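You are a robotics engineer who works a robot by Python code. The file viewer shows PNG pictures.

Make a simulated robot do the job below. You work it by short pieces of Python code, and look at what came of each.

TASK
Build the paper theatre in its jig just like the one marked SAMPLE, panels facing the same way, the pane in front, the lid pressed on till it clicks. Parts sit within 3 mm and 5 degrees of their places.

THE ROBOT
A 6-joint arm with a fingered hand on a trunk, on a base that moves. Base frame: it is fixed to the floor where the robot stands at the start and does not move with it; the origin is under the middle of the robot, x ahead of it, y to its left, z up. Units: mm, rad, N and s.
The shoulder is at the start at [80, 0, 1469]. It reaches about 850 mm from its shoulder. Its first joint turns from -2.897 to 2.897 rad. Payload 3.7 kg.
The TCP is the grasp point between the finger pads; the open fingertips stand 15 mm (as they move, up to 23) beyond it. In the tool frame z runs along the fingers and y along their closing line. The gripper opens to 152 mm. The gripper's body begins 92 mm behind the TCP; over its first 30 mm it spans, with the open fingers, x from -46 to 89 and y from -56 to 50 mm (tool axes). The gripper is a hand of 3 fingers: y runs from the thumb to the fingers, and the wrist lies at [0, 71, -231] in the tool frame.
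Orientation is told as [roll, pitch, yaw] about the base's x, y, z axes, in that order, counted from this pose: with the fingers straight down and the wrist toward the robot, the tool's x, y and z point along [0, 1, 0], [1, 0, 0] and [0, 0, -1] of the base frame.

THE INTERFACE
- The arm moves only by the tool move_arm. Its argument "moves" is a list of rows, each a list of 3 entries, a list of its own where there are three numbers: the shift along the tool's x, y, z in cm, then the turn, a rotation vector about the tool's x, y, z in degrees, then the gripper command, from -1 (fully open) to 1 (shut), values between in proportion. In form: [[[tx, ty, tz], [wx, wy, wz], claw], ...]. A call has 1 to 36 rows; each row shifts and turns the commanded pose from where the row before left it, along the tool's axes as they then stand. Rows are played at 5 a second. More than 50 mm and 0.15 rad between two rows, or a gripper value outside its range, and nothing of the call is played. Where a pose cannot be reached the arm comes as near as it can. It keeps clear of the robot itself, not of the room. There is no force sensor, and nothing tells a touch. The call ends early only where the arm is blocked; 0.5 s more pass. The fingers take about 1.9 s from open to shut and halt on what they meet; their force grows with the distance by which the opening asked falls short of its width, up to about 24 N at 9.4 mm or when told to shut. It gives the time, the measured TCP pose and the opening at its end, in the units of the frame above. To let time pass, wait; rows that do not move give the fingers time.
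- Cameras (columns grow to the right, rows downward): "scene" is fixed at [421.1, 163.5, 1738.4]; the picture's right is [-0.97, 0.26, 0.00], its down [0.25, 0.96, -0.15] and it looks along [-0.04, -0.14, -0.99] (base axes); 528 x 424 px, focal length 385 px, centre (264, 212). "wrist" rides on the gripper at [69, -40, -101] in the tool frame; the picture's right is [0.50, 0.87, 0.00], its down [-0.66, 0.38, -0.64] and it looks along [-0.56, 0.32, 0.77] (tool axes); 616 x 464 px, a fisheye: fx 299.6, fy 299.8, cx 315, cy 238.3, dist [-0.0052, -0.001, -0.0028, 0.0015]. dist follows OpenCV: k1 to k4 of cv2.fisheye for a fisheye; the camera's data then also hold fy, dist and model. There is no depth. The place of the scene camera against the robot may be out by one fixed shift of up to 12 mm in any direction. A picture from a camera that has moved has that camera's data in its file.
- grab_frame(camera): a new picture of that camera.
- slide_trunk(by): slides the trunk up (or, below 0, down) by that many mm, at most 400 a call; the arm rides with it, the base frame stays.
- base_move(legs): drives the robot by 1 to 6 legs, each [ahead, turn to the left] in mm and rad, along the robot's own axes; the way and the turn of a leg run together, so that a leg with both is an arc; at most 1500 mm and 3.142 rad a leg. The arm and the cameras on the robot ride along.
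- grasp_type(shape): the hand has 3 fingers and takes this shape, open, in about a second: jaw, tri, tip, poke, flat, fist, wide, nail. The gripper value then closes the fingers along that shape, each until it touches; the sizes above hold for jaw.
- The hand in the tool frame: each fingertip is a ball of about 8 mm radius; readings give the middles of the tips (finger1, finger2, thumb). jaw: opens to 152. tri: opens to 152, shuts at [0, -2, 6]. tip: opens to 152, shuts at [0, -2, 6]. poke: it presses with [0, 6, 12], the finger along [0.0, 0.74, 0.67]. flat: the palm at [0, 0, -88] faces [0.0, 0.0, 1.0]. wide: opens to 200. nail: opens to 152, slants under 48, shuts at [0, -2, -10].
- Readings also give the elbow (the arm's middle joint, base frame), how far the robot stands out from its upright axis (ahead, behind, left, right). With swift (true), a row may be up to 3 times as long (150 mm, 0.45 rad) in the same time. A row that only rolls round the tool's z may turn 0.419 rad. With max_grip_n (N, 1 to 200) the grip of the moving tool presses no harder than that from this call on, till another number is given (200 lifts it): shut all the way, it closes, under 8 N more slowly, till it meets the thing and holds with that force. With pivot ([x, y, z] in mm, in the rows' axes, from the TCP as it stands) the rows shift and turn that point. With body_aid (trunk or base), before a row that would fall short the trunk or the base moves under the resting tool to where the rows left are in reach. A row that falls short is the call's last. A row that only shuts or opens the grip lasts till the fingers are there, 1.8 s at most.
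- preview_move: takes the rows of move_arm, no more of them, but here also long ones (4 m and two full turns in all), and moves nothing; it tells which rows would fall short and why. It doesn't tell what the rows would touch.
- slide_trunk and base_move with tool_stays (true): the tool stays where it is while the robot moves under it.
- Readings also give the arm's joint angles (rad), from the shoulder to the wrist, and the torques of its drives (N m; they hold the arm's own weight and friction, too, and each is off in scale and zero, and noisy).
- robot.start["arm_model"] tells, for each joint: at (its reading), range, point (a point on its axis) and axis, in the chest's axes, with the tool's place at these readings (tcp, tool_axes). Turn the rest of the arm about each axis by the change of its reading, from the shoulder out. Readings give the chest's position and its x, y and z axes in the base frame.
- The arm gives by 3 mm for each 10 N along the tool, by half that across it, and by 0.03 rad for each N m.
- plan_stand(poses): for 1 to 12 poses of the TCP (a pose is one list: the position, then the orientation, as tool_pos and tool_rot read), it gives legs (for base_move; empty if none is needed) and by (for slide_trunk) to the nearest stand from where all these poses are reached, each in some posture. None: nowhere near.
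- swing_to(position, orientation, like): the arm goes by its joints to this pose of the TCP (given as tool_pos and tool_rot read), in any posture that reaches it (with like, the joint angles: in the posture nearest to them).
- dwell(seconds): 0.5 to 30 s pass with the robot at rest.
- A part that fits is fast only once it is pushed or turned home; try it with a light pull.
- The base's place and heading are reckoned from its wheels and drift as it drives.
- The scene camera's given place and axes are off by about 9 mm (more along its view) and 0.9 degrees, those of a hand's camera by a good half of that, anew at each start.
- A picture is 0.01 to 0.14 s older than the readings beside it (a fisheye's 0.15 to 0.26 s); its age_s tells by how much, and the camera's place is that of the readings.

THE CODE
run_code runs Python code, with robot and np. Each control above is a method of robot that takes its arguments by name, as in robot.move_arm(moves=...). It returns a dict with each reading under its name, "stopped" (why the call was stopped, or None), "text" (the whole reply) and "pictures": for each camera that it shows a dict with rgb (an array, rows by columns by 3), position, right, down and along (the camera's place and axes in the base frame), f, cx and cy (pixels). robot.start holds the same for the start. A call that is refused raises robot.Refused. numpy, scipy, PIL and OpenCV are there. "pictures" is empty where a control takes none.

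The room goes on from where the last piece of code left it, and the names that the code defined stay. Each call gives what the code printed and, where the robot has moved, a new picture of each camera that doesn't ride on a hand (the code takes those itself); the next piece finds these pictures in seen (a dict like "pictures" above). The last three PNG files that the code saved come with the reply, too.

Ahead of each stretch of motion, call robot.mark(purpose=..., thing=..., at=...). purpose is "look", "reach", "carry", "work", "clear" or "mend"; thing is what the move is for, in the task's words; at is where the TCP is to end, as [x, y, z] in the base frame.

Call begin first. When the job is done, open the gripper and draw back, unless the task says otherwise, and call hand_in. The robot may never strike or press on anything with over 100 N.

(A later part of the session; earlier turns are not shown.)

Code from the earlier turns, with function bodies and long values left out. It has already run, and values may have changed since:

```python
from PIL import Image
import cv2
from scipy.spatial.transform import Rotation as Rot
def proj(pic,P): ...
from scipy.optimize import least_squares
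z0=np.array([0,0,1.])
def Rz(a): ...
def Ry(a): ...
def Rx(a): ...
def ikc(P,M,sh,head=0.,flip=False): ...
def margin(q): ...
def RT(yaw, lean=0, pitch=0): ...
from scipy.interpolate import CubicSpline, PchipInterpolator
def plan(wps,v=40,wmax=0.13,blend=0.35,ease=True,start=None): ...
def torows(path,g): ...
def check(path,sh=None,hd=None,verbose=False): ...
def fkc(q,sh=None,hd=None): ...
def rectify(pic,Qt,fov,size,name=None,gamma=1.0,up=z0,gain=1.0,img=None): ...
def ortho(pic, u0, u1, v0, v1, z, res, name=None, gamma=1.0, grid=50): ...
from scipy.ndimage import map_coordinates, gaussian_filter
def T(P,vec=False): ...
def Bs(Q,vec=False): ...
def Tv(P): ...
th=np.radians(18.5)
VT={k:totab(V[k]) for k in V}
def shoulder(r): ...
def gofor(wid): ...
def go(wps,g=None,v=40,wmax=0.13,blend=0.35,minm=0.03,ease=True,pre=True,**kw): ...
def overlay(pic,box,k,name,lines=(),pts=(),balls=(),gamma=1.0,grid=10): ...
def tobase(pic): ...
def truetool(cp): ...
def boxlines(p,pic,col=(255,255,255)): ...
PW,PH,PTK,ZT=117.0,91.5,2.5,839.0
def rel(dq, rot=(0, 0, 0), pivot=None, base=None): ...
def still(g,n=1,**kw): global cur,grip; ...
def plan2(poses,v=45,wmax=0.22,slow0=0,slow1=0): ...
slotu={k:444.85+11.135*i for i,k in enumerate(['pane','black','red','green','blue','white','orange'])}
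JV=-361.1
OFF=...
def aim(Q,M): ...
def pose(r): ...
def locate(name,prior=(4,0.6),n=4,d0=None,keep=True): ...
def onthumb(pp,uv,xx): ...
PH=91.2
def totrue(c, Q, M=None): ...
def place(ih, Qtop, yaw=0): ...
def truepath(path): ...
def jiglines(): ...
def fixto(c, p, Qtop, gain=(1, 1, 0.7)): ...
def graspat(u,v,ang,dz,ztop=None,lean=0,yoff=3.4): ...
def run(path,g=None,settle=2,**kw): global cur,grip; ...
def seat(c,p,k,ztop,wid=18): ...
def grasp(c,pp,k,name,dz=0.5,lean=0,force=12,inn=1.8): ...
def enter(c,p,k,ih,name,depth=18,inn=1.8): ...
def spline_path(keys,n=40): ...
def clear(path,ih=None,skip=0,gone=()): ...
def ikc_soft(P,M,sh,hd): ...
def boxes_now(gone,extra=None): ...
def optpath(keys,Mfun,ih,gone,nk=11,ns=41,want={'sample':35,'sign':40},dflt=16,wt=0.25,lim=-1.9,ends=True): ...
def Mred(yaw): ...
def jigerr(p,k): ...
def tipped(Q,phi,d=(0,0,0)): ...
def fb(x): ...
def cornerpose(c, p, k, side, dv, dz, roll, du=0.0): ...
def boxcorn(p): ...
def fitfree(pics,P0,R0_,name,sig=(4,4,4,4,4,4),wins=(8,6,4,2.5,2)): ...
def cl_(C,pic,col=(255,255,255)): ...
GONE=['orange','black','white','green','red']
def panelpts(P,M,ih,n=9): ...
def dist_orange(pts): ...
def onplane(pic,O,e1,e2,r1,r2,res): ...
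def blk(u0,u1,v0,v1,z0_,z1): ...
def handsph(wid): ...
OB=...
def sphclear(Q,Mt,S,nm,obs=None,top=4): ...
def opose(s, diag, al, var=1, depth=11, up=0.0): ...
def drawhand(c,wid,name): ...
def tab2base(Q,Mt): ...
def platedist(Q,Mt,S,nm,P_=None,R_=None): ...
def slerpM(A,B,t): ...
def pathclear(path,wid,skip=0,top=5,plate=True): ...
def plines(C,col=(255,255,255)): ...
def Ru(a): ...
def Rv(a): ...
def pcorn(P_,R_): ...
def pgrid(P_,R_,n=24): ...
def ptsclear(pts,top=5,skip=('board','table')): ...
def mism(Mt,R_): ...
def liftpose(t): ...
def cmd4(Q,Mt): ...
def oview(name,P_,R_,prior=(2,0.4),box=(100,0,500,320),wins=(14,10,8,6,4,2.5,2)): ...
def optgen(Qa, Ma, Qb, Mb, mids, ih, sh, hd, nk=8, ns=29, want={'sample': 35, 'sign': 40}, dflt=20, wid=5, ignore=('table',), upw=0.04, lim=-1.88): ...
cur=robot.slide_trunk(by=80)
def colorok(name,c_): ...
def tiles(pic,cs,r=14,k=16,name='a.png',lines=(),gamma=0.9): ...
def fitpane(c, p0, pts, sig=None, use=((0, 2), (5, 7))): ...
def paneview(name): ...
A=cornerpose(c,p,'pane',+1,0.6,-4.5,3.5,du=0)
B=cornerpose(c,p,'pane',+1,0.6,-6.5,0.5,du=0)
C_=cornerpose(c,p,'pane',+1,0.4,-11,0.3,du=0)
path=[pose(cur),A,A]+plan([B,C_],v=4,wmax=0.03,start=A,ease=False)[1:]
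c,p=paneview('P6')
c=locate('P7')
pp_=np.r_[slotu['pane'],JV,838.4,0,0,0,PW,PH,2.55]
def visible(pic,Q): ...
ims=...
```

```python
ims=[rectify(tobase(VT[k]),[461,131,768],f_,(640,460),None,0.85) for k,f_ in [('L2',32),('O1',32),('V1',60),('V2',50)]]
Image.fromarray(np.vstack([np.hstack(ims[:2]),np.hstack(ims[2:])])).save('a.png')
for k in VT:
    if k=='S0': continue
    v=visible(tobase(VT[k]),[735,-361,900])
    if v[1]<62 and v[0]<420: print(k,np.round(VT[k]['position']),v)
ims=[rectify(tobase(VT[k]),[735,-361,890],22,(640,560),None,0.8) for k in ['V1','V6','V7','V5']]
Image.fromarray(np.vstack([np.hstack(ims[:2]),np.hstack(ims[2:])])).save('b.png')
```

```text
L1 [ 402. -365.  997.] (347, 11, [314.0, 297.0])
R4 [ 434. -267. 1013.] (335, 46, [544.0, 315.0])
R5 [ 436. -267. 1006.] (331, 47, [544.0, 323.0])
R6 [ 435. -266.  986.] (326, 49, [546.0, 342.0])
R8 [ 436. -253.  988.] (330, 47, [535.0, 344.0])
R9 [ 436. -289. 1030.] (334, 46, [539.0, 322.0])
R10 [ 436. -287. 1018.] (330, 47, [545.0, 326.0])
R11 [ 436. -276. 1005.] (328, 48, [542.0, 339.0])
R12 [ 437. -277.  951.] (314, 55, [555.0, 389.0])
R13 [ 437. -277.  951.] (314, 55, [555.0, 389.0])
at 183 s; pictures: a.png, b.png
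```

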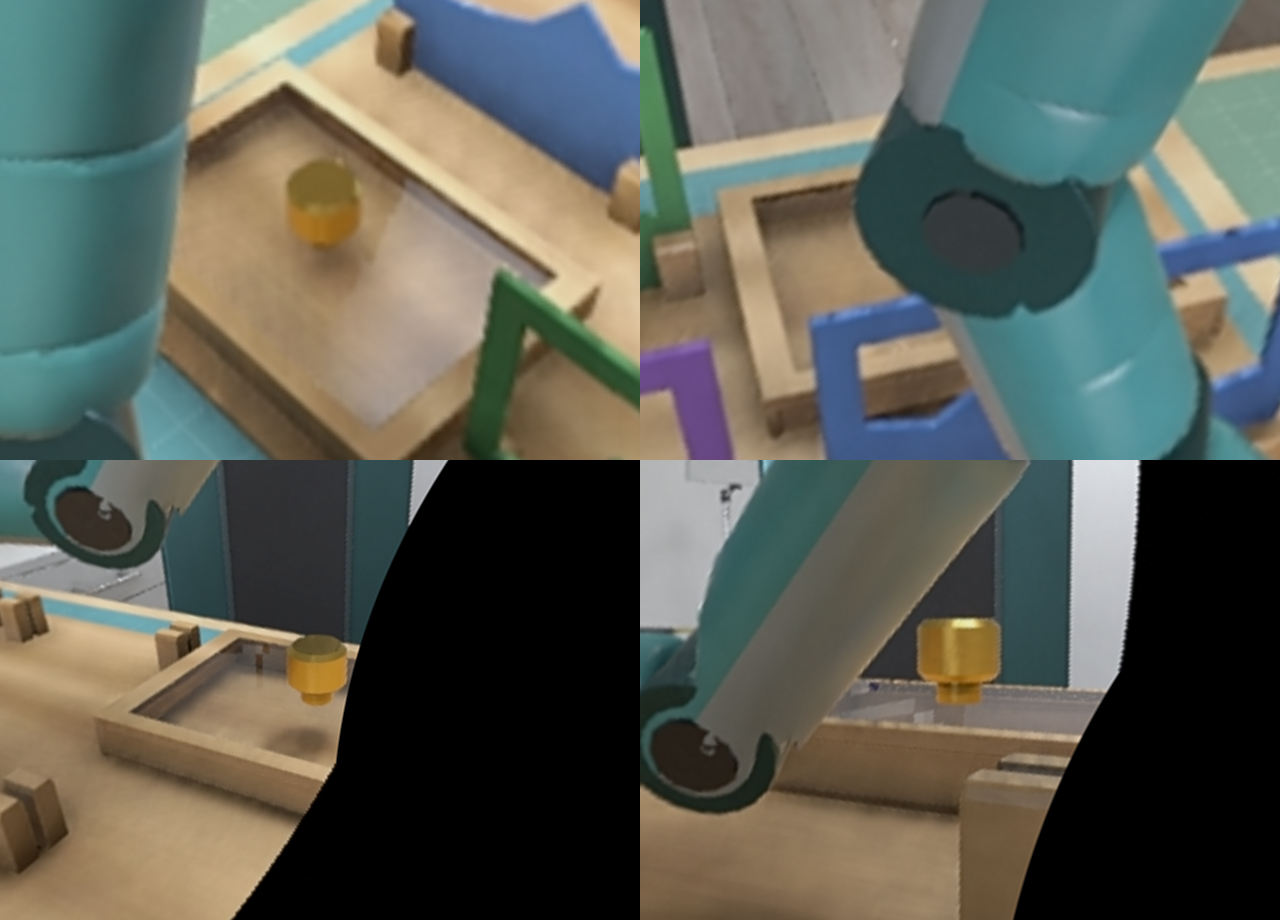

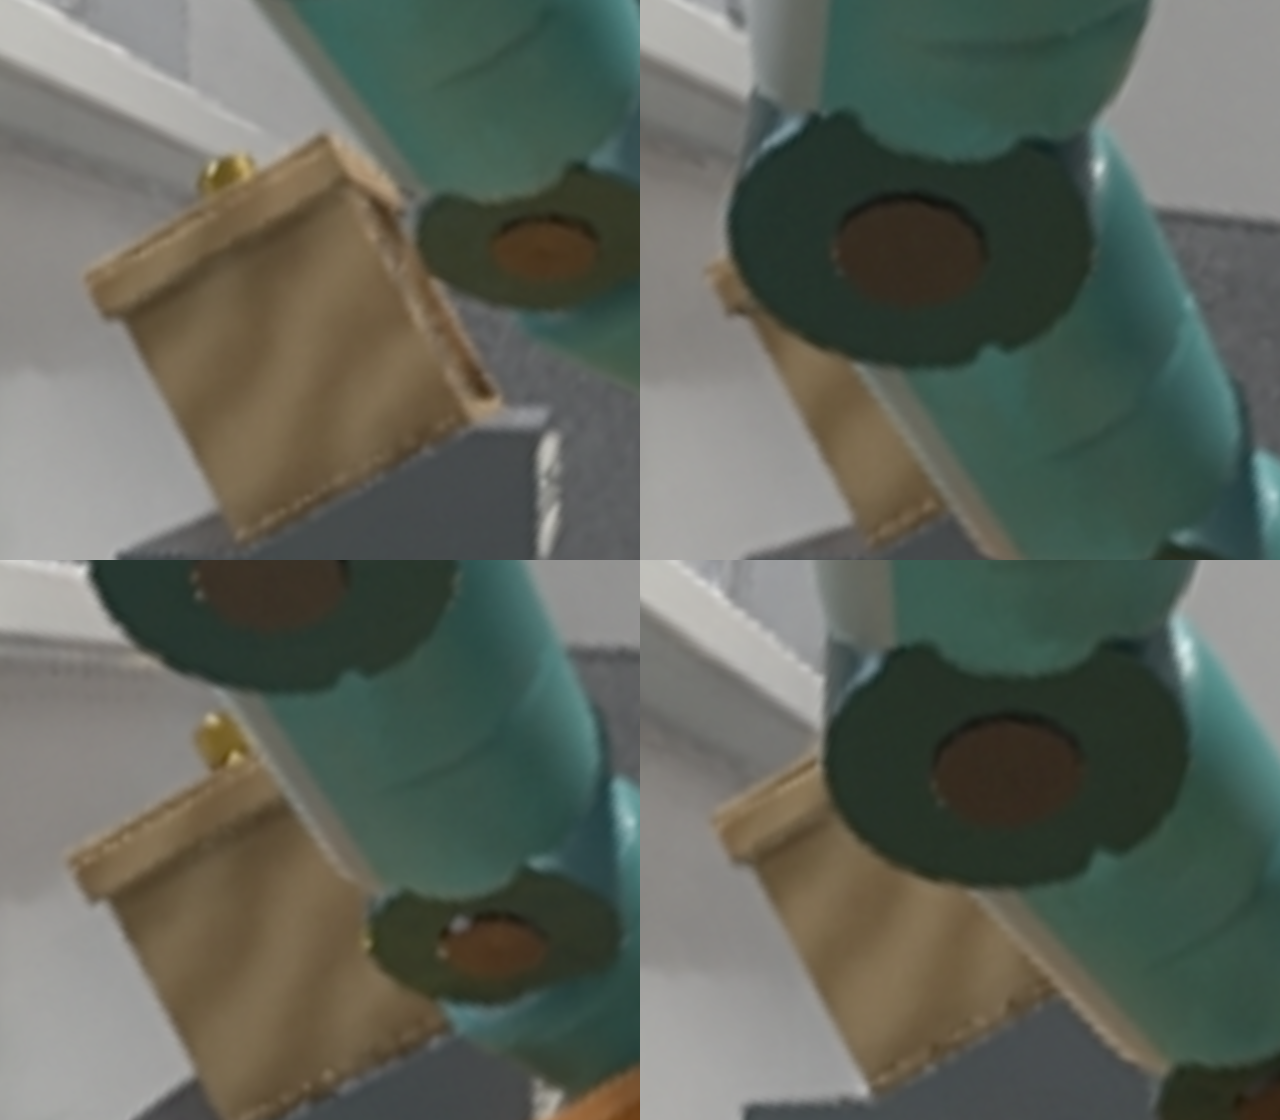

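```python
def unrect(pic,Qt,fov,size,xy):
    a=Bs(Qt)-pic['position'];a/=np.linalg.norm(a);dn=-(z0-a*(a@z0));dn/=np.linalg.norm(dn);rt=np.cross(dn,a)
    w_,h_=size;f=w_/2/np.tan(np.radians(fov/2));return proj(pic,pic['position']+(xy[0]-w_/2)*rt+(xy[1]-h_/2)*dn+f*a)[0]
def lidpts(x):
    # x: u,v,ztop,yaw,pitch,roll, depth(u), length(v), height, frame width front/back, frame width ends, knob height
    R_=Rz(np.radians(x[3]))@Ry(np.radians(x[4]))@Rx(np.radians(x[5]));D={}
    for a,na in((-1,'F'),(1,'B')):
        for b,nb in((-1,'R'),(1,'L')):
            D['o'+na+nb]=[a*x[6]/2,b*x[7]/2,0];D['b'+na+nb]=[a*x[6]/2,b*x[7]/2,-x[8]];D['i'+na+nb]=[a*(x[6]/2-x[9]),b*(x[7]/2-x[10]),0]
    D['k']=[0,0,x[11]];D['s']=[0,0,0]
    return {k:Bs(R_@np.array(v_)+x[:3]) for k,v_ in D.items()}
def lidlines(x,col=(255,255,255)):
    D=lidpts(x);R_=Rz(th)@Rz(np.radians(x[3]))@Ry(np.radians(x[4]))@Rx(np.radians(x[5]));t=np.linspace(0,2*np.pi,20)
    ring=np.c_[np.cos(t),np.sin(t),0*t]*11@R_.T
    return [([D[p_+k] for k in('FR','FL','BL','BR','FR')],c_) for p_,c_ in(('o',col),('i',col),('b',(255,255,0)))]+[(D['k']+ring,(0,255,255))]
Qt=[461,131,768];LO=[]
for k,f_,sz,pts in[('L2',32,(640,460),{'oBL':(284,60),'oBR':(598,287),'iBL':(285,85),'iBR':(556,276),'iFR':(374,425),'k':(323,183)}),
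  ('V1',60,(640,460),{'oBR':(96,254),'bBR':(101,294),'iBR':(130,251),'iFR':(240,178),'oFR':(228,167),'k':(317,187)}),
  ('U1',45,(600,450),{'oFR':(47,229),'iFR':(82,233),'iBR':(177,415),'oFL':(376,86),'iFL':(365,107),'oBL':(530,245),'iBL':(491,244),'bBL':(526,266)}),
  ('U2',45,(600,450),{'oFR':(44,217),'iFR':(81,222),'iBR':(173,421)}),
  ('G1',45,(600,450),{'oFL':(213,128),'iFL':(225,143),'oBR':(436,387),'bBR':(433,409),'iBR':(413,357),'k':(304,196)}),
  ('V2',50,(640,460),{'k':(319,159),'s':(319,243)})]:
    pc=tobase(VT[k])
    for n_,xy in pts.items(): LO.append((pc,n_,unrect(pc,Qt,f_,sz,xy),k))
x0=np.array([461,131,764,0,0,0,92,140,16.5,9,11,23.]);sg=np.array([9,9,9,3,.1,.1,9,9,9,9,9,9.]);ks=sorted(set(o[3] for o in LO))
def f(y):
    x=y[:12];D=lidpts(x);sh_={k:y[12+3*i:15+3*i] for i,k in enumerate(ks)}
    return np.r_[np.concatenate([(proj(pc,D[n_]+sh_[k])[0]-uv)/0.5 for pc,n_,uv,k in LO]),(x-x0)/sg,y[12:]/1.5,(x[2]-x[8]-747.5)/0.7]
so=least_squares(f,np.r_[x0,np.zeros(3*len(ks))],loss='soft_l1');xl=so.x[:12];print(xl,np.sqrt(np.diag(np.linalg.inv(so.jac.T@so.jac)))[:12]);print(dict(zip(ks,so.x[12:].reshape(-1,3).round(1).tolist())),np.abs(f(so.x)[:2*len(LO)]).max())
sh,hd=shoulder(cur)
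for yaw in range(-180,181,30):
    qs=[ikc(*aim(Q,RT(yaw)),sh,hd) for Q in([461,131,779],[461,131,830],[500,-100,900],[478.5,JV,900],[478.5,JV,850])]
    print(yaw,[round(margin(q),2) for q in qs],[None if q is None else q.round(1).tolist() for q in(qs[0],qs[2],qs[4])])
```

```text
[462.81 130.63 763.85  -0.06   0.    -0.04  90.96 137.33  15.69   7.6   10.2   21.92] [0.86 0.91 0.9  0.13 0.1  0.1  0.61 0.81 0.98 0.29 0.28 0.41]
{'G1': [0.1, 0.0, -0.4], 'L2': [0.3, 1.5, -0.7], 'U1': [1.1, -5.7, 2.5], 'U2': [-0.4, 0.3, 0.8], 'V1': [-1.2, -1.1, 0.4], 'V2': [0.1, 1.2, 1.2]} 5.682443766216238
-180 [np.float64(0.75), np.float64(0.69), np.float64(0.56), np.float64(0.61), np.float64(0.5)] [[-0.1, -0.4, 1.6, -0.7, -0.8, -2.0], [1.4, -0.3, 2.0, 0.5, -1.2, 2.3], [1.9, 0.4, 1.0, 0.7, -1.2, 1.6]]
-150 [np.float64(0.0), np.float64(-0.02), np.float64(0.42), np.float64(0.35), np.float64(0.16)] [[0.1, -0.4, 1.6, 0.1, -0.5, 3.0], [1.5, -0.2, 1.9, 0.7, -1.6, 1.8], [1.9, 0.6, 0.6, 0.7, -1.4, 1.1]]
-120 [np.float64(0.76), np.float64(0.7), np.float64(0.09), np.float64(0.18), -9] [[0.4, -0.4, 1.6, 0.7, -0.8, 1.9], [1.5, -0.1, 1.8, 0.7, -1.9, 1.4], None]
-90 [np.float64(0.76), np.float64(0.61), np.float64(-0.17), -9, -9] [[0.5, -0.3, 1.5, 0.7, -1.3, 1.4], [1.4, -0.0, 1.7, 0.6, -2.2, 1.0], None]
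-60 [np.float64(0.44), np.float64(0.28), np.float64(-0.35), -9, -9] [[0.5, -0.2, 1.5, 0.6, -1.6, 1.1], [1.3, 0.1, 1.7, 0.3, -2.4, 0.5], None]
-30 [np.float64(0.22), np.float64(0.04), np.float64(-0.4), np.float64(-0.01), -9] [[0.4, -0.1, 1.4, 0.5, -1.8, 0.7], [1.2, 0.1, 1.6, -0.1, -2.4, -0.1], None]
0 [np.float64(0.09), np.float64(-0.11), np.float64(-0.3), np.float64(0.23), -9] [[0.2, -0.1, 1.3, 0.2, -1.9, 0.4], [1.1, 0.0, 1.7, -0.4, -2.3, -0.7], None]
30 [np.float64(0.06), np.float64(-0.15), np.float64(-0.09), np.float64(0.43), np.float64(0.31)] [[0.1, -0.0, 1.3, -0.0, -2.0, -0.0], [1.0, -0.0, 1.8, -0.6, -2.1, -1.1], [1.6, 0.5, 0.8, -0.7, -1.4, -1.3]]
60 [np.float64(0.11), np.float64(-0.09), np.float64(0.2), np.float64(0.71), np.float64(0.58)] [[-0.0, -0.1, 1.3, -0.3, -1.9, -0.4], [0.9, -0.1, 1.9, -0.7, -1.8, -1.5], [1.6, 0.4, 1.0, -0.7, -1.1, -1.8]]
90 [np.float64(0.25), np.float64(0.08), np.float64(0.55), np.float64(0.46), np.float64(0.55)] [[-0.2, -0.1, 1.4, -0.5, -1.8, -0.8], [0.9, -0.2, 2.0, -0.7, -1.5, -1.9], [1.7, 0.3, 1.2, -0.4, -0.9, -2.4]]
120 [np.float64(0.49), np.float64(0.33), np.float64(0.52), np.float64(-0.0), np.float64(0.02)] [[-0.2, -0.2, 1.5, -0.7, -1.5, -1.1], [1.1, -0.3, 2.0, -0.4, -1.1, -2.5], [1.8, 0.2, 1.2, 0.1, -0.8, 3.0]]
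150 [np.float64(0.82), np.float64(0.68), np.float64(0.01), np.float64(0.69), np.float64(0.69)] [[-0.3, -0.3, 1.5, -0.8, -1.2, -1.5], [1.2, -0.3, 2.0, 0.1, -1.0, 3.0], [1.8, 0.3, 1.1, 0.6, -0.9, 2.2]]
180 [np.float64(0.75), np.float64(0.69), np.float64(0.56), np.float64(0.61), np.float64(0.5)] [[-0.1, -0.4, 1.6, -0.7, -0.8, -2.0], [1.4, -0.3, 2.0, 0.5, -1.2, 2.3], [1.9, 0.4, 1.0, 0.7, -1.2, 1.6]]
at 183 s; pictures: none, as the robot has not moved
```

```python
OB.pop('pane',None)
YL=97
Qk=np.array([xl[0],xl[1],xl[2]+15.5])   # TCP with fingertips 1.5 mm over the glass
Qh=Qk+[0,0,33]
sh,hd=shoulder(cur);E=aim(Qh,RT(YL));A=rel([0,0,28])
qa=ikc(*A,sh,hd);qb=ikc(*E,sh,hd);print(qa,qb,margin(qb))
def jpath(qa,qb,bump,n=40,zb=None):
    out=[]
    for t in np.linspace(0,1,n+1):
        q=qa+(qb-qa)*t+np.array(bump)*np.sin(np.pi*t);P,M=fkc(q);out.append((P,M))
    return out
for bump in([0,0,0,0,0,0],[0,0,0.15,0,-0.25,0],[0,0.05,0.1,0,-0.3,0]):
    jp=jpath(qa,qb,bump);print(bump,[T(P).round(0).tolist()+[round(float(np.degrees(np.arccos(-M[2,2]))))] for P,M in jp[::5]]);check(jp);pathclear(jp,50,plate=False)
```

```text
[ 1.99  0.36  1.17  0.7  -1.44  1.68] [-0.18 -0.18  1.57 -0.56 -1.82 -0.94] 0.18925328387916185
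[0, 0, 0, 0, 0, 0] [[447.0, -351.0, 884.0, 1], [514.0, -307.0, 862.0, 12], [576.0, -247.0, 849.0, 21], [624.0, -169.0, 839.0, 27], [646.0, -77.0, 829.0, 29], [635.0, 16.0, 820.0, 27], [591.0, 90.0, 812.0, 21], [529.0, 131.0, 807.0, 12], [468.0, 136.0, 811.0, 0]]
rows 40 min margin 0.19 max joint step 0.07 end q [-0.18 -0.18  1.57 -0.56 -1.82 -0.94]
[((-14.0, 'thumb2j'), 'purT'), ((-12.3, 'thumb1'), 'purL'), ((0.3, 'cam'), 'sample'), ((5.1, 'f20j'), 'jig'), ((9.0, 'f10j'), 'knob')]
[0, 0, 0.15, 0, -0.25, 0] [[447.0, -351.0, 884.0, 1], [513.0, -302.0, 877.0, 11], [571.0, -238.0, 874.0, 19], [613.0, -159.0, 872.0, 23], [631.0, -71.0, 865.0, 24], [619.0, 15.0, 853.0, 22], [581.0, 86.0, 838.0, 17], [525.0, 128.0, 823.0, 10], [468.0, 136.0, 811.0, 0]]
rows 40 min margin 0.10 max joint step 0.07 end q [-0.18 -0.18  1.57 -0.56 -1.82 -0.94]
[((-7.9, 'thumb0'), 'purL'), ((-7.9, 'thumb0'), 'purT'), ((12.7, 'f10j'), 'knob'), ((14.3, 'cam'), 'sample'), ((20.2, 'thumb0j'), 'jig')]
[0, 0.05, 0.1, 0, -0.3, 0] [[447.0, -351.0, 884.0, 1], [513.0, -303.0, 879.0, 10], [573.0, -241.0, 878.0, 17], [617.0, -162.0, 875.0, 21], [635.0, -72.0, 868.0, 21], [624.0, 15.0, 855.0, 19], [585.0, 87.0, 839.0, 15], [527.0, 129.0, 823.0, 9], [468.0, 136.0, 811.0, 0]]
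rows 40 min margin 0.05 max joint step 0.07 end q [-0.18 -0.18  1.57 -0.56 -1.82 -0.94]
[((-5.5, 'thumb0'), 'purL'), ((-5.5, 'thumb0'), 'purT'), ((11.9, 'cam'), 'sample'), ((12.7, 'f10j'), 'knob'), ((22.5, 'thumb0j'), 'jig')]
at 183 s; pictures: none, as the robot has not moved
```

```python
jp=jpath(qa,qb,[0,0,0,0,0,0])
K=np.array([T(A[0]),[490,-295,897],[525,-205,903],[545,-110,902],[548,-20,895],[535,55,880],[507,108,858],[480,131,835],T(E[0])])
Pk=PchipInterpolator(np.linspace(0,1,len(K)),K)(np.linspace(0,1,41))
jp2=[(Bs(Q),M) for Q,(P,M) in zip(Pk,jp)]
check(jp2);pathclear(jp2,50,plate=False)
pa=plan2([A]+jp2[1:],v=45,wmax=0.24);check(pa,verbose=True);pathclear(pa,50,skip=2,plate=False)
gs=[gofor(12)]*2+[gofor(50)]*(len(pa)-3)
print(robot.preview_move(moves=torows(pa,gs))['text'])
```

```text
rows 40 min margin 0.09 max joint step 0.09 end q [-0.18 -0.18  1.57 -0.56 -1.82 -0.94]
[((16.8, 'f20j'), 'knob'), ((27.8, 'f20j'), 'lid'), ((28.0, 'f20j'), 'purT'), ((28.3, 'f20j'), 'purL'), ((31.4, 'thumb0j'), 'jig')]
[ 447. -351.  856.] [ 1.99  0.39  1.02  0.72 -1.35  1.6 ] 0.57
[ 447. -351.  872.] [ 1.99  0.37  1.1   0.71 -1.4   1.65] 0.6
[ 455. -344.  887.] [ 1.95  0.34  1.21  0.67 -1.48  1.64] 0.53
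[ 472. -323.  892.] [ 1.87  0.29  1.33  0.61 -1.57  1.54] 0.44
[ 488. -299.  896.] [ 1.78  0.23  1.45  0.55 -1.65  1.42] 0.36
[ 503. -268.  900.] [ 1.68  0.15  1.56  0.5  -1.72  1.3 ] 0.29
[ 516. -232.  902.] [ 1.57  0.07  1.68  0.44 -1.77  1.19] 0.24
[ 527. -196.  903.] [ 1.45 -0.    1.77  0.38 -1.81  1.07] 0.2
[ 537. -160.  903.] [ 1.33 -0.07  1.84  0.32 -1.83  0.95] 0.18
[ 544. -123.  902.] [ 1.2  -0.13  1.89  0.26 -1.85  0.84] 0.16
[546. -88. 901.] [ 1.07 -0.18  1.94  0.2  -1.86  0.72] 0.14
[547. -53. 898.] [ 0.93 -0.23  1.96  0.15 -1.87  0.61] 0.14
[548. -20. 895.] [ 0.79 -0.25  1.97  0.09 -1.88  0.51] 0.13
[545.  11. 890.] [ 0.65 -0.27  1.97  0.04 -1.89  0.4 ] 0.12
[539.  40. 884.] [ 0.53 -0.29  1.96 -0.01 -1.9   0.29] 0.11
[532.  65. 877.] [ 0.41 -0.29  1.94 -0.07 -1.91  0.16] 0.1
[521.  88. 868.] [ 0.29 -0.29  1.91 -0.12 -1.92  0.04] 0.09
[509. 106. 859.] [ 0.19 -0.29  1.87 -0.18 -1.92 -0.1 ] 0.09
[497. 118. 850.] [ 0.11 -0.28  1.83 -0.25 -1.92 -0.26] 0.09
[486. 127. 841.] [ 0.02 -0.27  1.78 -0.32 -1.91 -0.42] 0.1
[478. 132. 832.] [-0.04 -0.25  1.73 -0.4  -1.89 -0.6 ] 0.12
[472. 135. 822.] [-0.1  -0.22  1.66 -0.48 -1.86 -0.76] 0.15
[469. 136. 815.] [-0.15 -0.19  1.6  -0.53 -1.83 -0.88] 0.17
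[468. 136. 811.] [-0.18 -0.18  1.57 -0.56 -1.82 -0.94] 0.19
rows 23 min margin 0.09 max joint step 0.17 end q [-0.18 -0.18  1.57 -0.56 -1.82 -0.94]
[((16.8, 'f20j'), 'knob'), ((27.8, 'f20j'), 'lid'), ((28.2, 'f20j'), 'purT'), ((28.4, 'f20j'), 'purL'), ((33.2, 'thumb0j'), 'jig')]
every row is in reach
fingertips at the last pose, as now bent (base frame): [[383.0, 277.0, 804.0], [404.0, 288.0, 804.0], [403.0, 263.0, 805.0]]
at 183 s; pictures: scene
```

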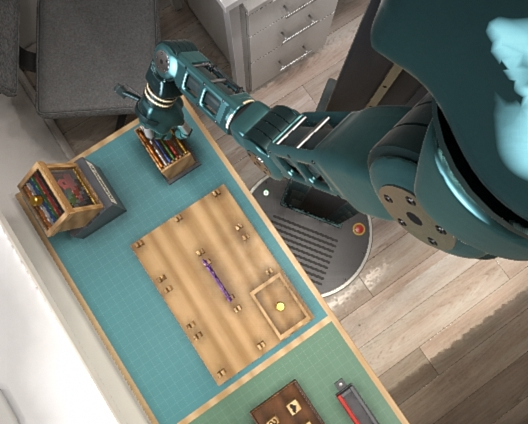

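```python
robot.mark(purpose='reach',thing='the lid',at=aim(Qk,RT(YL))[0].tolist())
run(pa,gs,settle=3,swift=True)
c=locate('D1')
overlay(c,(100,0,560,400),2,'a.png',lines=lidlines(xl),gamma=0.85,grid=50)
ortho(c,400,525,45,215,xl[2],0.16,'b.png',0.9,10);
```

```text
t 188.0 stopped None TCP [466.9  136.36 809.6 ] y [-0.13, 0.992, -0.009] z [0.001, -0.009, -1.0] w 48.4 q [-0.176, -0.178, 0.0, 1.553, -0.564, -1.81, -0.935] chest 1466.5
   err to aim [-0.66  0.21 -1.7 ] [-0.09  0.01  0.2 ] tips [[28.2, 16.0, 6.3], [-27.6, 16.5, 6.9], [-0.4, -32.4, 5.7]]
grid n 41 med|r| 0.09 shift [2.25 5.21 0.6 ] rot [-0.66 -0.24 -0.01] sd [1.08 0.81 2.44 0.21 0.34 0.1 ]
true TCP [464.37 134.5  811.88] off [-2.01 -1.48  1.4 ] [-0.23 -0.17 -0.26] y [-0.128, 0.992, -0.012] z [0.006, -0.011, -1.0]
at 188 s; pictures: scene, a.png, b.png
```

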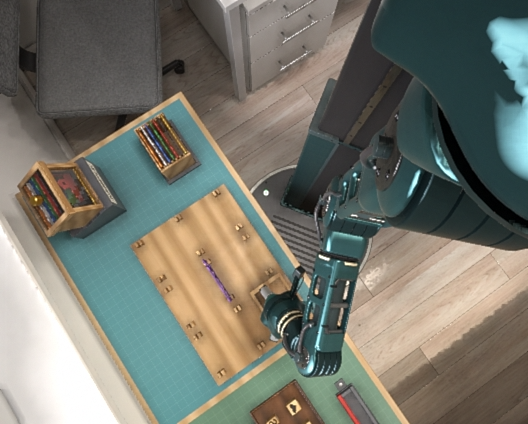

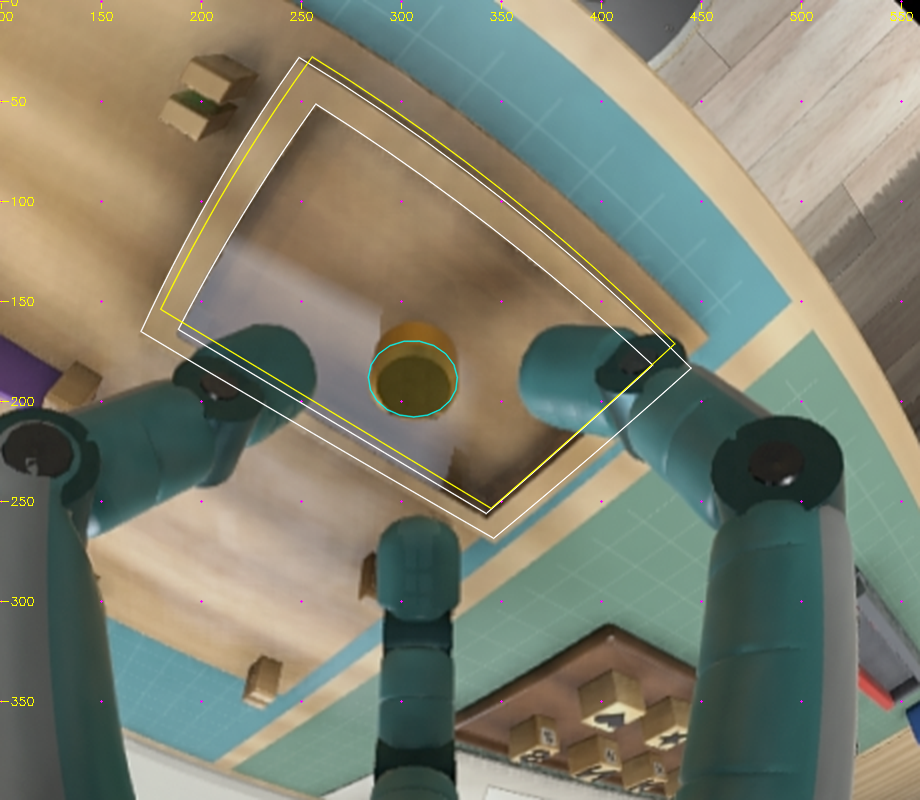

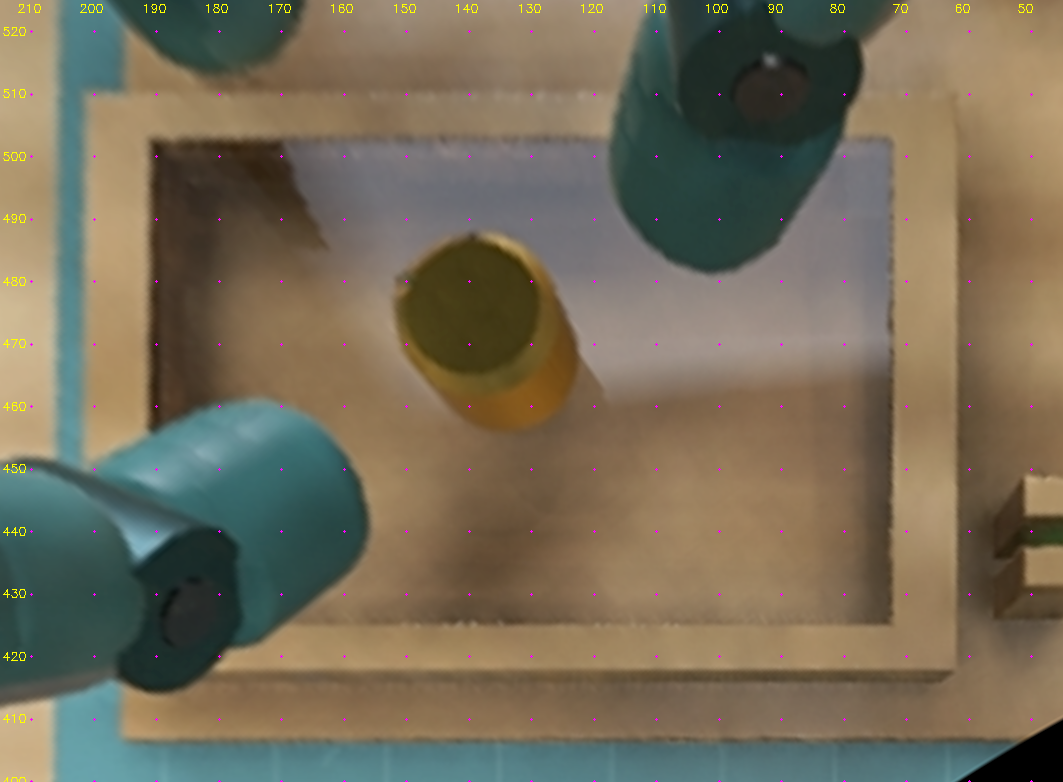

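```python
def iswood(c_):
    r,g,b=c_+1;return (r>95)&(1.08<r/g<1.36)&(1.13<g/b<1.62)
LE=[(p_+a,p_+b) for p_ in 'oi' for a,b in(('FR','FL'),('FL','BL'),('BL','BR'),('BR','FR'))]
def lidobs(pic,x,win,step=4.0,thr=7,edges=LE):
    D=lidpts(x);im=gaussian_filter(pic['rgb'].astype(float),(0.5,0.5,0));ob=[];offs=np.arange(-win-4,win+4.01,0.25)
    for ei,(a,b) in enumerate(edges):
        Lp=np.linalg.norm(np.diff(proj(pic,np.array([D[a],D[b]])),axis=0))
        oth={'o':'i','i':'o','b':'o'}[a[0]]
        for t in np.linspace(0.04,0.96,int(Lp/step)+2):
            X=D[a]+(D[b]-D[a])*t;c_=proj(pic,X)[0];d=proj(pic,X+(D[b]-D[a])*1e-3)[0]-c_;d/=np.linalg.norm(d);n=np.array([-d[1],d[0]])
            Y=D[oth+a[1:]]+(D[oth+b[1:]]-D[oth+a[1:]])*t
            if n@(c_-proj(pic,Y)[0])<0: n=-n     # n points away from the frame
            S=c_+n*offs[:,None]
            if S.min()<2 or S[:,0].max()>613 or S[:,1].max()>461: continue
            pr=np.mean([np.stack([map_coordinates(im[...,ch],[S[:,1]+e*d[1],S[:,0]+e*d[0]],order=1) for ch in range(3)],1) for e in(-2,-1,0,1,2)],0)
            gr=np.linalg.norm(pr[6:]-pr[:-6],axis=1);o=offs[3:-3];cand=[]
            for k in range(12,len(o)-12):
                if gr[k]>=gr[k-1] and gr[k]>gr[k+1] and gr[k]>thr and iswood(pr[k+3-8]):
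                    co=pr[k+3+8]
                    if a[0]=='i' and co[1]>co[0]*1.12: continue
                    cand.append((o[k]+0.125*(gr[k-1]-gr[k+1])/(gr[k-1]-2*gr[k]+gr[k+1]),gr[k]))
            if cand:
                best=max(cand,key=lambda y:y[1]*np.exp(-(y[0]/win)**2))[0];ob.append((ei,t,*(c_+n*best),*n))
    return np.array(ob).reshape(-1,6)
def lidres(pic,x,ob,sh_=np.zeros(3),edges=LE):
    D=lidpts(x);A_=np.array([D[a] for a,b in edges]);B_=np.array([D[b] for a,b in edges]);i=ob[:,0].astype(int)
    return ((proj(pic,A_[i]+(B_[i]-A_[i])*ob[:,1:2]+sh_)-ob[:,2:4])*ob[:,4:6]).sum(1)
def fitlid(pic,x0,sig,wins=(6,4,2.5,1.5),verbose=True):
    x0=np.array(x0,float);x=x0.copy();sig=np.array(sig,float)
    for win in wins:
        ob=lidobs(pic,x,win)
        def f(y):
            r=lidres(pic,y,ob)/(0.3*win);return np.r_[np.sign(r)*np.sqrt(np.log1p(r*r))*0.6,(y-x0)/sig]
        so=least_squares(f,x,x_scale=np.minimum(sig,1));x=so.x
    if verbose:
        r=lidres(pic,x,ob);print('lid',x,'sd',np.sqrt(np.diag(np.linalg.inv(so.jac.T@so.jac)))[:8]);print('  ',{LE[e][0]+LE[e][1][1:]:(int((ob[:,0]==e).sum()),round(float(np.median(r[ob[:,0]==e])),2)) for e in range(8) if (ob[:,0]==e).any()})
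    return x,ob
x1,ob=fitlid(c,[463.9,131.6,763.85,0,0,0,92.3,139.8,15.7,7.4,10.5,22],[3,3,.01,2,1,1,3,3,.01,2,2,.01])
overlay(c,(150,10,470,290),4,'a.png',lines=lidlines(x1),gamma=0.85,grid=50)
I=np.array(Image.open('a.png'))
for o in ob: cv2.circle(I,(int((o[2]-150+.5)*4),int((o[3]-10+.5)*4)),2,(255,0,0),-1)
Image.fromarray(I).save('a.png')
for k in['L2','V1','U2','G1','G2','G3','O1','P1']:
    print(k);fitlid(tobase(VT[k]),np.r_[463,130.6,764,0,0,0,x1[6:]],[3,3,3,.5,.3,.3,.01,.01,.01,.01,.01,.01],wins=(4,2.5,1.5))
```

```text
lid [464.2  131.91 763.85  -0.05   0.16  -0.28  92.6  139.74  15.7    7.13  10.17  22.  ] sd [0.11 0.15 0.01 0.08 0.42 0.25 0.31 0.24]
   {'oFRFL': (57, -0.03), 'oFLBL': (21, -0.18), 'oBLBR': (34, 0.06), 'oBRFR': (42, 0.05), 'iFRFL': (47, -0.02), 'iFLBL': (18, -0.22), 'iBLBR': (31, 0.27), 'iBRFR': (35, 0.17)}
L2
lid [465.27 133.72 760.73  -0.05   0.1   -0.15  92.6  139.74  15.7    7.13  10.17  22.  ] sd [0.48 0.44 0.79 0.22 0.26 0.23 0.01 0.01]
   {'oFRFL': (20, -0.02), 'oFLBL': (6, 0.33), 'oBLBR': (20, 0.01), 'oBRFR': (11, -0.12), 'iFRFL': (6, -0.32), 'iFLBL': (6, 0.05), 'iBLBR': (17, -0.08), 'iBRFR': (10, -0.85)}
V1
lid [459.96 129.61 763.73   0.28  -0.19  -0.01  92.6  139.74  15.7    7.13  10.17  22.  ] sd [0.95 0.97 0.67 0.27 0.2  0.22 0.01 0.01]
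   {'oFRFL': (11, 0.07), 'oBLBR': (36, -0.07), 'oBRFR': (23, -0.16), 'iFRFL': (9, -0.12), 'iBLBR': (28, -0.18), 'iBRFR': (21, -0.08)}
U2
lid [459.89 131.9  760.94  -0.24  -0.13  -0.06  92.6  139.74  15.7    7.13  10.17  22.  ] sd [0.24 0.08 0.29 0.14 0.18 0.2  0.01 0.01]
   {'oFRFL': (20, -0.05), 'oFLBL': (18, 0.0), 'oBLBR': (27, 0.05), 'oBRFR': (29, 0.0), 'iFRFL': (17, -0.13), 'iFLBL': (9, -0.05), 'iBLBR': (22, 0.09), 'iBRFR': (24, 0.05)}
G1
lid [462.83 133.   761.14   0.02  -0.05  -0.14  92.6  139.74  15.7    7.13  10.17  22.  ] sd [0.14 0.65 0.7  0.21 0.25 0.21 0.01 0.01]
   {'oFRFL': (14, 0.05), 'oFLBL': (21, -0.12), 'oBLBR': (6, 0.05), 'oBRFR': (10, -0.04), 'iFRFL': (13, 0.02), 'iFLBL': (19, -0.15), 'iBLBR': (4, 0.06), 'iBRFR': (6, -0.3)}
G2
lid [462.54 133.21 760.7   -0.13  -0.07  -0.05  92.6  139.74  15.7    7.13  10.17  22.  ] sd [0.16 0.72 0.73 0.25 0.29 0.24 0.01 0.01]
   {'oFRFL': (13, -0.02), 'oFLBL': (11, -1.18), 'oBLBR': (5, 0.07), 'oBRFR': (14, -0.08), 'iFRFL': (14, -0.16), 'iFLBL': (11, -0.26), 'iBLBR': (3, -0.02), 'iBRFR': (8, -0.3)}
G3
lid [463.31 133.9  761.12  -0.09  -0.08  -0.12  92.6  139.74  15.7    7.13  10.17  22.  ] sd [0.13 0.64 0.73 0.22 0.28 0.23 0.01 0.01]
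   {'oFRFL': (13, 0.05), 'oFLBL': (11, -0.03), 'oBLBR': (11, 0.08), 'oBRFR': (17, -0.06), 'iFRFL': (11, 0.1), 'iFLBL': (9, -0.21), 'iBLBR': (9, 0.07), 'iBRFR': (14, -0.17)}
O1
lid [459.39 131.38 762.35  -0.17   0.05  -0.14  92.6  139.74  15.7    7.13  10.17  22.  ] sd [0.72 0.17 0.66 0.25 0.23 0.25 0.01 0.01]
   {'oFRFL': (9, -0.11), 'oFLBL': (8, 0.12), 'oBLBR': (13, 0.01), 'oBRFR': (16, 0.07), 'iFRFL': (7, -0.06), 'iBLBR': (5, 0.11), 'iBRFR': (14, -0.0)}
P1
lid [463.55 133.69 763.22  -0.2    0.03  -0.03  92.6  139.74  15.7    7.13  10.17  22.  ] sd [0.3  1.56 0.96 0.25 0.25 0.18 0.01 0.01]
   {'oFRFL': (15, 0.14), 'oFLBL': (12, -0.09), 'oBLBR': (2, 0.25), 'oBRFR': (22, -0.17), 'iFRFL': (13, -0.01), 'iFLBL': (10, -0.2), 'iBLBR': (2, -0.58), 'iBRFR': (18, -0.21)}
at 188 s; pictures: a.png
```

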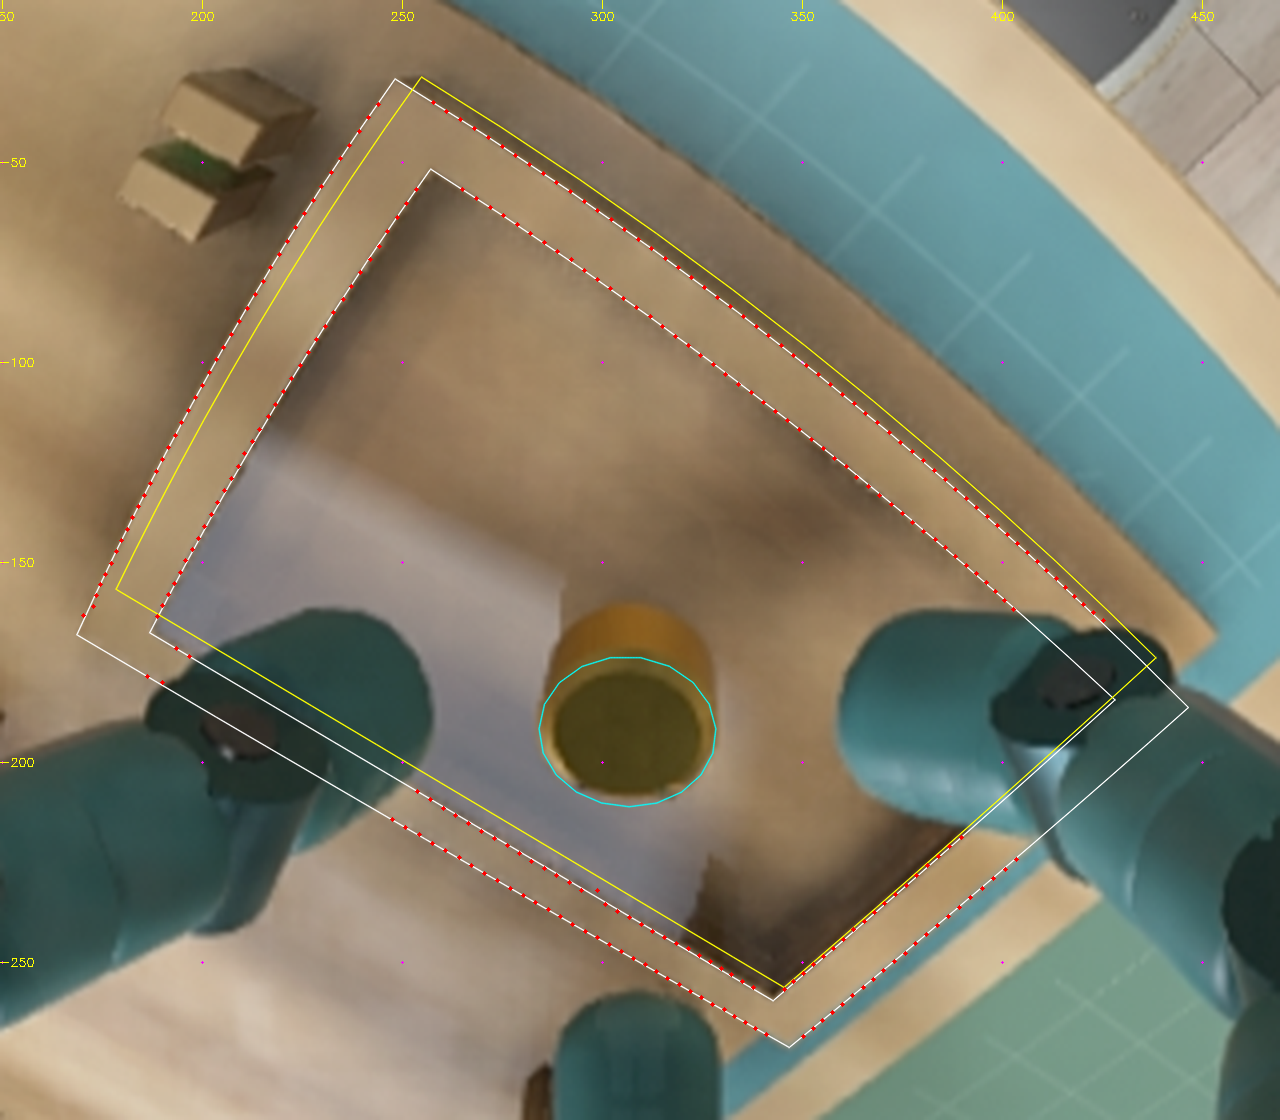

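```python
ks=['L2','V1','U2','G1','G2','G3','O1','P1','D1'];pcs=[tobase(VT[k]) for k in ks]
obs=[fitlid(pc,np.r_[463,131,764,0,0,0,x1[6:]],[3,3,3,.5,.3,.3,.01,.01,.01,.01,.01,.01],wins=(5,3,2,1.5),verbose=False)[1] for pc in pcs]
x0=np.array([462,131,764,0,0,0,92,139,15.7,7.1,10.1,22.]);sg=np.array([9,9,9,3,.1,.1,9,9,.01,9,9,.01])
ssig=np.array([[1,1,1]]*8+[[2,2,3]],float);ssig[2]=2
def f(y):
    x=y[:12];S=y[12:].reshape(-1,3);r=np.concatenate([lidres(pc,x,ob,s_) for pc,ob,s_ in zip(pcs,obs,S)])/0.45
    return np.r_[np.sign(r)*np.sqrt(np.log1p(r*r))*0.6,(x-x0)/sg,(S/ssig).ravel()]
so=least_squares(f,np.r_[x0,np.zeros(27)]);xl=so.x[:12];print(xl,np.sqrt(np.diag(np.linalg.inv(so.jac.T@so.jac)))[:12]);print({k:Tv(s_).round(1).tolist() for k,s_ in zip(ks,so.x[12:].reshape(-1,3))})
LS=[3,3,4,2,1,1,.01,.01,.01,.01,.01,.01]
x1,ob=fitlid(c,np.r_[x1[:6],xl[6:]],[3,3,4,2,.3,.3,.01,.01,.01,.01,.01,.01])
Pt,Mt=truetool(c);print('lid top centre from TCP',x1[:3]-T(Pt))
```

```text
[462.85 130.22 764.75  -0.02  -0.01  -0.    90.97 137.36  15.7    7.05  10.1   22.  ] [0.39 0.53 0.57 0.05 0.07 0.07 0.23 0.37 0.01 0.06 0.07 0.01]
{'L2': [-0.0, 0.9, 0.1], 'V1': [-0.7, -0.1, 0.2], 'U2': [-0.9, 0.4, -0.8], 'G1': [0.1, -0.5, -0.4], 'G2': [-0.2, -0.5, -1.1], 'G3': [0.6, 0.3, -0.3], 'O1': [-0.0, -0.1, 1.0], 'P1': [0.5, -0.3, 0.5], 'D1': [0.2, 0.9, 1.5]}
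lid [463.04 131.15 766.46  -0.04   0.13  -0.25  90.97 137.36  15.7    7.05  10.1   22.  ] sd [0.06 0.07 0.2  0.07 0.18 0.18 0.01 0.01]
   {'oFRFL': (57, -0.0), 'oFLBL': (21, -0.12), 'oBLBR': (34, 0.06), 'oBRFR': (42, 0.12), 'iFRFL': (47, 0.03), 'iFLBL': (18, -0.13), 'iBLBR': (31, 0.32), 'iBRFR': (35, 0.29)}
lid top centre from TCP [ -1.33  -3.35 -45.42]
at 188 s; pictures: none, as the robot has not moved
```

```python
Qg=x1[:3]+[0,0,17.3]
go([totrue(c,Qg+[0,0,14],RT(YL)),totrue(c,Qg,RT(YL))],v=9,settle=0)
still(1.0,7,max_grip_n=20)
c=locate('D2',keep=False)
x2,ob=fitlid(c,x1,LS)
def lidhand(x,c):
    Pt,Mt=truetool(c);R_=Rz(th)@Rz(np.radians(x[3]))@Ry(np.radians(x[4]))@Rx(np.radians(x[5]));return Mt.T@(Bs(x[:3])-Pt),Mt.T@R_
def lidfrom(il,c):
    Pt,Mt=truetool(c);e=np.degrees(Rot.from_matrix(Rz(-th)@Mt@il[1]).as_euler('ZYX'));return np.r_[T(Pt+Mt@il[0]),e,xl[6:]]
il=lidhand(x2,c);print(il[0],il[1].round(3).tolist())
overlay(c,(110,0,520,340),3,'a.png',lines=lidlines(x2),gamma=0.85,grid=50)
```

```text
rows 5 min margin 0.19 max joint step 0.04 end q [-0.16 -0.17  1.44 -0.55 -1.71 -0.89]
t 189.3 stopped None TCP [466.7  133.58 783.8 ] y [-0.12, 0.993, 0.003] z [-0.002, 0.003, -1.0] w 48.4 q [-0.155, -0.161, 0.0, 1.433, -0.546, -1.71, -0.888] chest 1466.5
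   err to aim [1.65 0.95 1.44] [-0.08 -0.03 -0.39] tips [[28.2, 16.0, 6.3], [-27.6, 16.5, 6.9], [-0.4, -32.4, 5.7]]
t 192.4 stopped None TCP [466.09 132.1  782.4 ] y [-0.12, 0.993, 0.003] z [-0.002, 0.003, -1.0] w 18.4 q [-0.155, -0.161, 0.0, 1.429, -0.546, -1.709, -0.887] chest 1466.5
   tips [[13.8, 8.2, 6.4], [-14.4, 7.5, 5.8], [-0.3, -16.1, 5.2]]
grid n 29 med|r| 0.15 shift [0.21 2.98 1.41] rot [ 0.1   0.07 -0.  ] sd [1.06 1.01 2.47 0.21 0.39 0.09]
true TCP [462.87 130.41 785.75] off [-2.98  0.06  2.67] [ 0.13 -0.01 -0.26] y [-0.116, 0.993, 0.003] z [-0.001, 0.003, -1.0]
lid [462.37 129.91 767.66   0.15   0.05  -0.29  90.97 137.36  15.7    7.05  10.1   22.  ] sd [0.08 0.08 0.23 0.06 0.26 0.2  0.01 0.01]
   {'oFRFL': (74, -0.0), 'oFLBL': (19, 0.21), 'oBLBR': (17, -0.05), 'oBRFR': (47, 0.05), 'iFRFL': (57, -0.0), 'iFLBL': (18, 0.24), 'iBLBR': (13, -0.02), 'iBRFR': (40, 0.17)}
[ 0.54 -0.51 18.09] [[-0.994, -0.113, -0.001], [-0.113, 0.994, 0.008], [-0.0, 0.008, -1.0]]
at 192 s; pictures: scene, a.png
```

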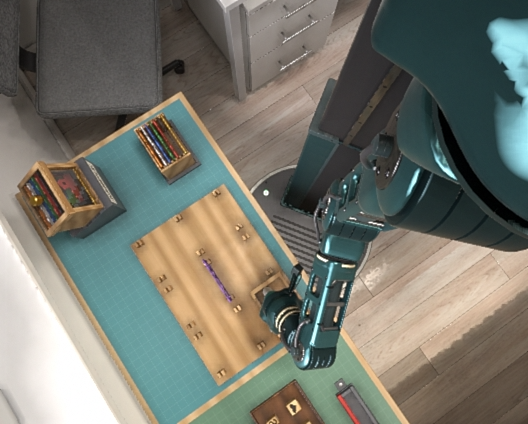

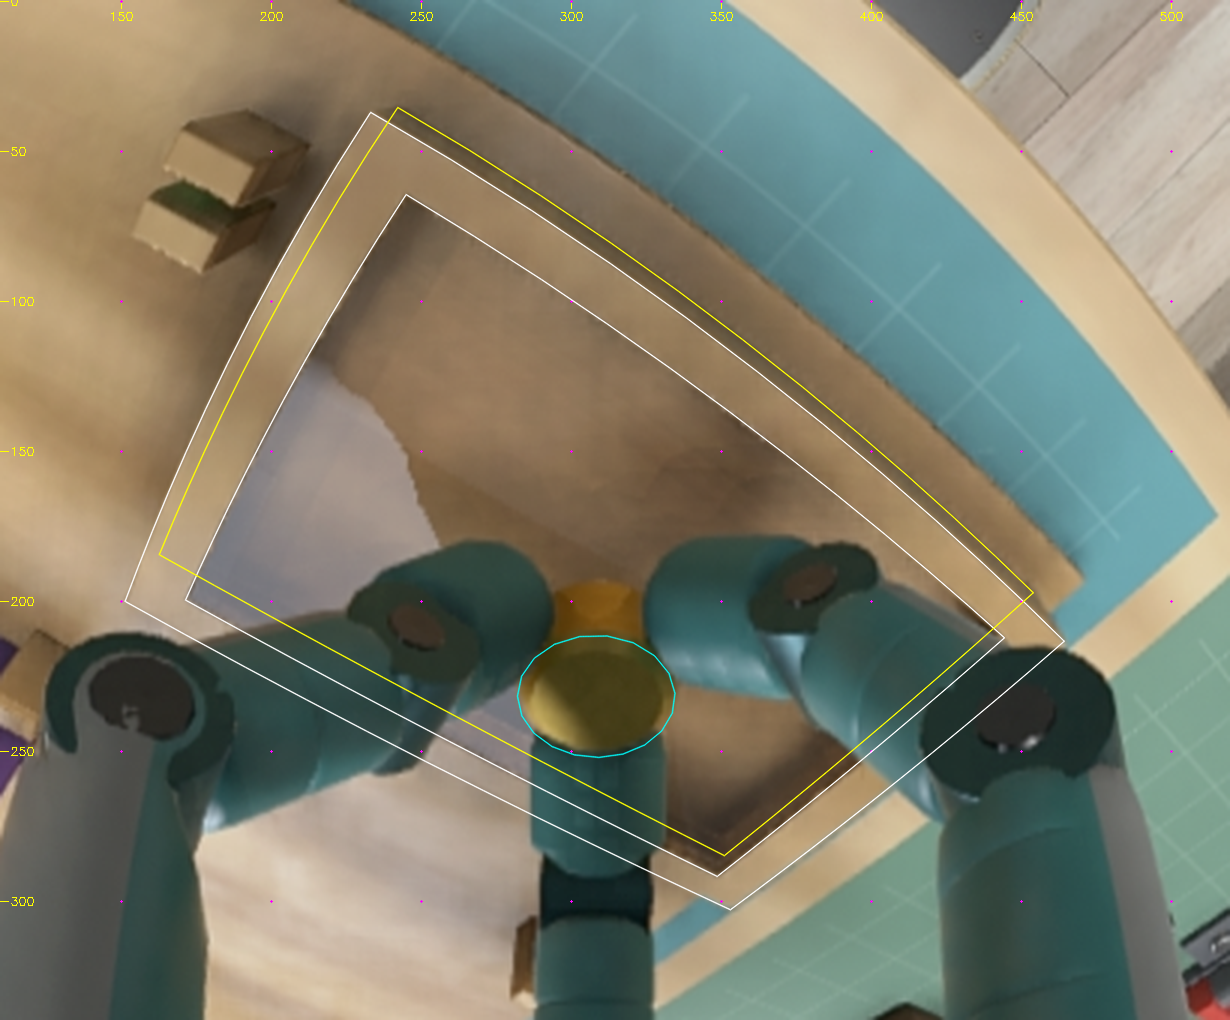

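```python
BU,BV=478.6,JV
def lidplace(il,Qtop):
    M=Rz(th)@il[1].T;return T(Bs(Qtop)-M@il[0]),M
Qend,Mend=lidplace(il,[BU,BV,838.4+14+16]);print(Qend);E=aim(Qend,Mend);Pn,Mn=pose(cur)
wps=[rel([0,0,34]),(Bs([472,70,845]),Mn),(Bs([482,-80,872]),slerpM(Mn,E[1],0.4)),(Bs([484,-230,893]),slerpM(Mn,E[1],0.8)),E]
path=plan(wps,v=30,wmax=0.05);check(path,verbose=True)
L_=np.array([il[0]+il[1]@[a*45.5,b*68.7,-h_] for a in np.linspace(-1,1,9) for b in np.linspace(-1,1,13) for h_ in(0,17)])
pts=np.concatenate([T(P+L_@M.T) for P,M in truepath(path)[2:]]);OB['h8']=([429,-205,700],[446,55,770]);print(ptsclear(pts,6,skip=('board','table','lid','knob')));pathclear(path,19,skip=4,plate=False)
print(robot.preview_move(moves=torows(path,1.0))['text'])
```

```text
[ 479.08 -360.69  886.49]
[466. 130. 783.] [-0.15 -0.17  1.44 -0.55 -1.71 -0.89] 0.3
[466. 130. 798.] [-0.15 -0.19  1.52 -0.55 -1.76 -0.92] 0.25
[467. 119. 822.] [-0.11 -0.23  1.65 -0.58 -1.81 -1.01] 0.19
[470.  93. 834.] [ 0.   -0.28  1.74 -0.62 -1.78 -1.12] 0.22
[472.  66. 845.] [ 0.13 -0.32  1.81 -0.66 -1.73 -1.25] 0.28
[474.  38. 851.] [ 0.28 -0.35  1.85 -0.68 -1.65 -1.37] 0.36
[476.   9. 856.] [ 0.44 -0.37  1.88 -0.7  -1.56 -1.51] 0.45
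[478. -20. 861.] [ 0.61 -0.37  1.91 -0.7  -1.46 -1.65] 0.54
[480. -48. 866.] [ 0.77 -0.36  1.92 -0.68 -1.38 -1.79] 0.63
[481. -77. 871.] [ 0.93 -0.34  1.92 -0.65 -1.3  -1.93] 0.64
[ 482. -106.  875.] [ 1.07 -0.3   1.91 -0.6  -1.24 -2.06] 0.65
[ 483. -135.  880.] [ 1.19 -0.26  1.9  -0.55 -1.2  -2.19] 0.67
[ 483. -164.  884.] [ 1.29 -0.21  1.87 -0.5  -1.16 -2.3 ] 0.69
[ 483. -192.  888.] [ 1.38 -0.15  1.83 -0.46 -1.14 -2.39] 0.61
[ 484. -221.  890.] [ 1.46 -0.09  1.78 -0.41 -1.12 -2.47] 0.53
[ 484. -251.  891.] [ 1.52 -0.02  1.72 -0.38 -1.1  -2.54] 0.46
[ 485. -280.  890.] [ 1.58  0.05  1.63 -0.35 -1.06 -2.59] 0.41
[ 485. -309.  888.] [ 1.62  0.12  1.53 -0.32 -1.02 -2.63] 0.37
[ 486. -338.  887.] [ 1.67  0.2   1.42 -0.3  -0.98 -2.67] 0.34
[ 486. -352.  886.] [ 1.68  0.24  1.36 -0.29 -0.96 -2.68] 0.32
rows 19 min margin 0.19 max joint step 0.17 end q [ 1.68  0.24  1.36 -0.29 -0.96 -2.68]
[(11.8, 'jig'), (18.9, 'h8'), (26.2, 'purT'), (27.2, 'purR'), (31.6, 'purL'), (38.9, 'purTree')]
[((32.8, 'thumb0j'), 'jig'), ((52.8, 'f20'), 'purT'), ((53.7, 'f20'), 'purL'), ((55.4, 'f20j'), 'purR'), ((61.4, 'f20j'), 'lid')]
every row is in reach
fingertips at the last pose, as now bent (base frame): [[555.0, -177.0, 877.0], [580.0, -165.0, 877.0], [578.0, -193.0, 878.0]]
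at 192 s; pictures: scene
```

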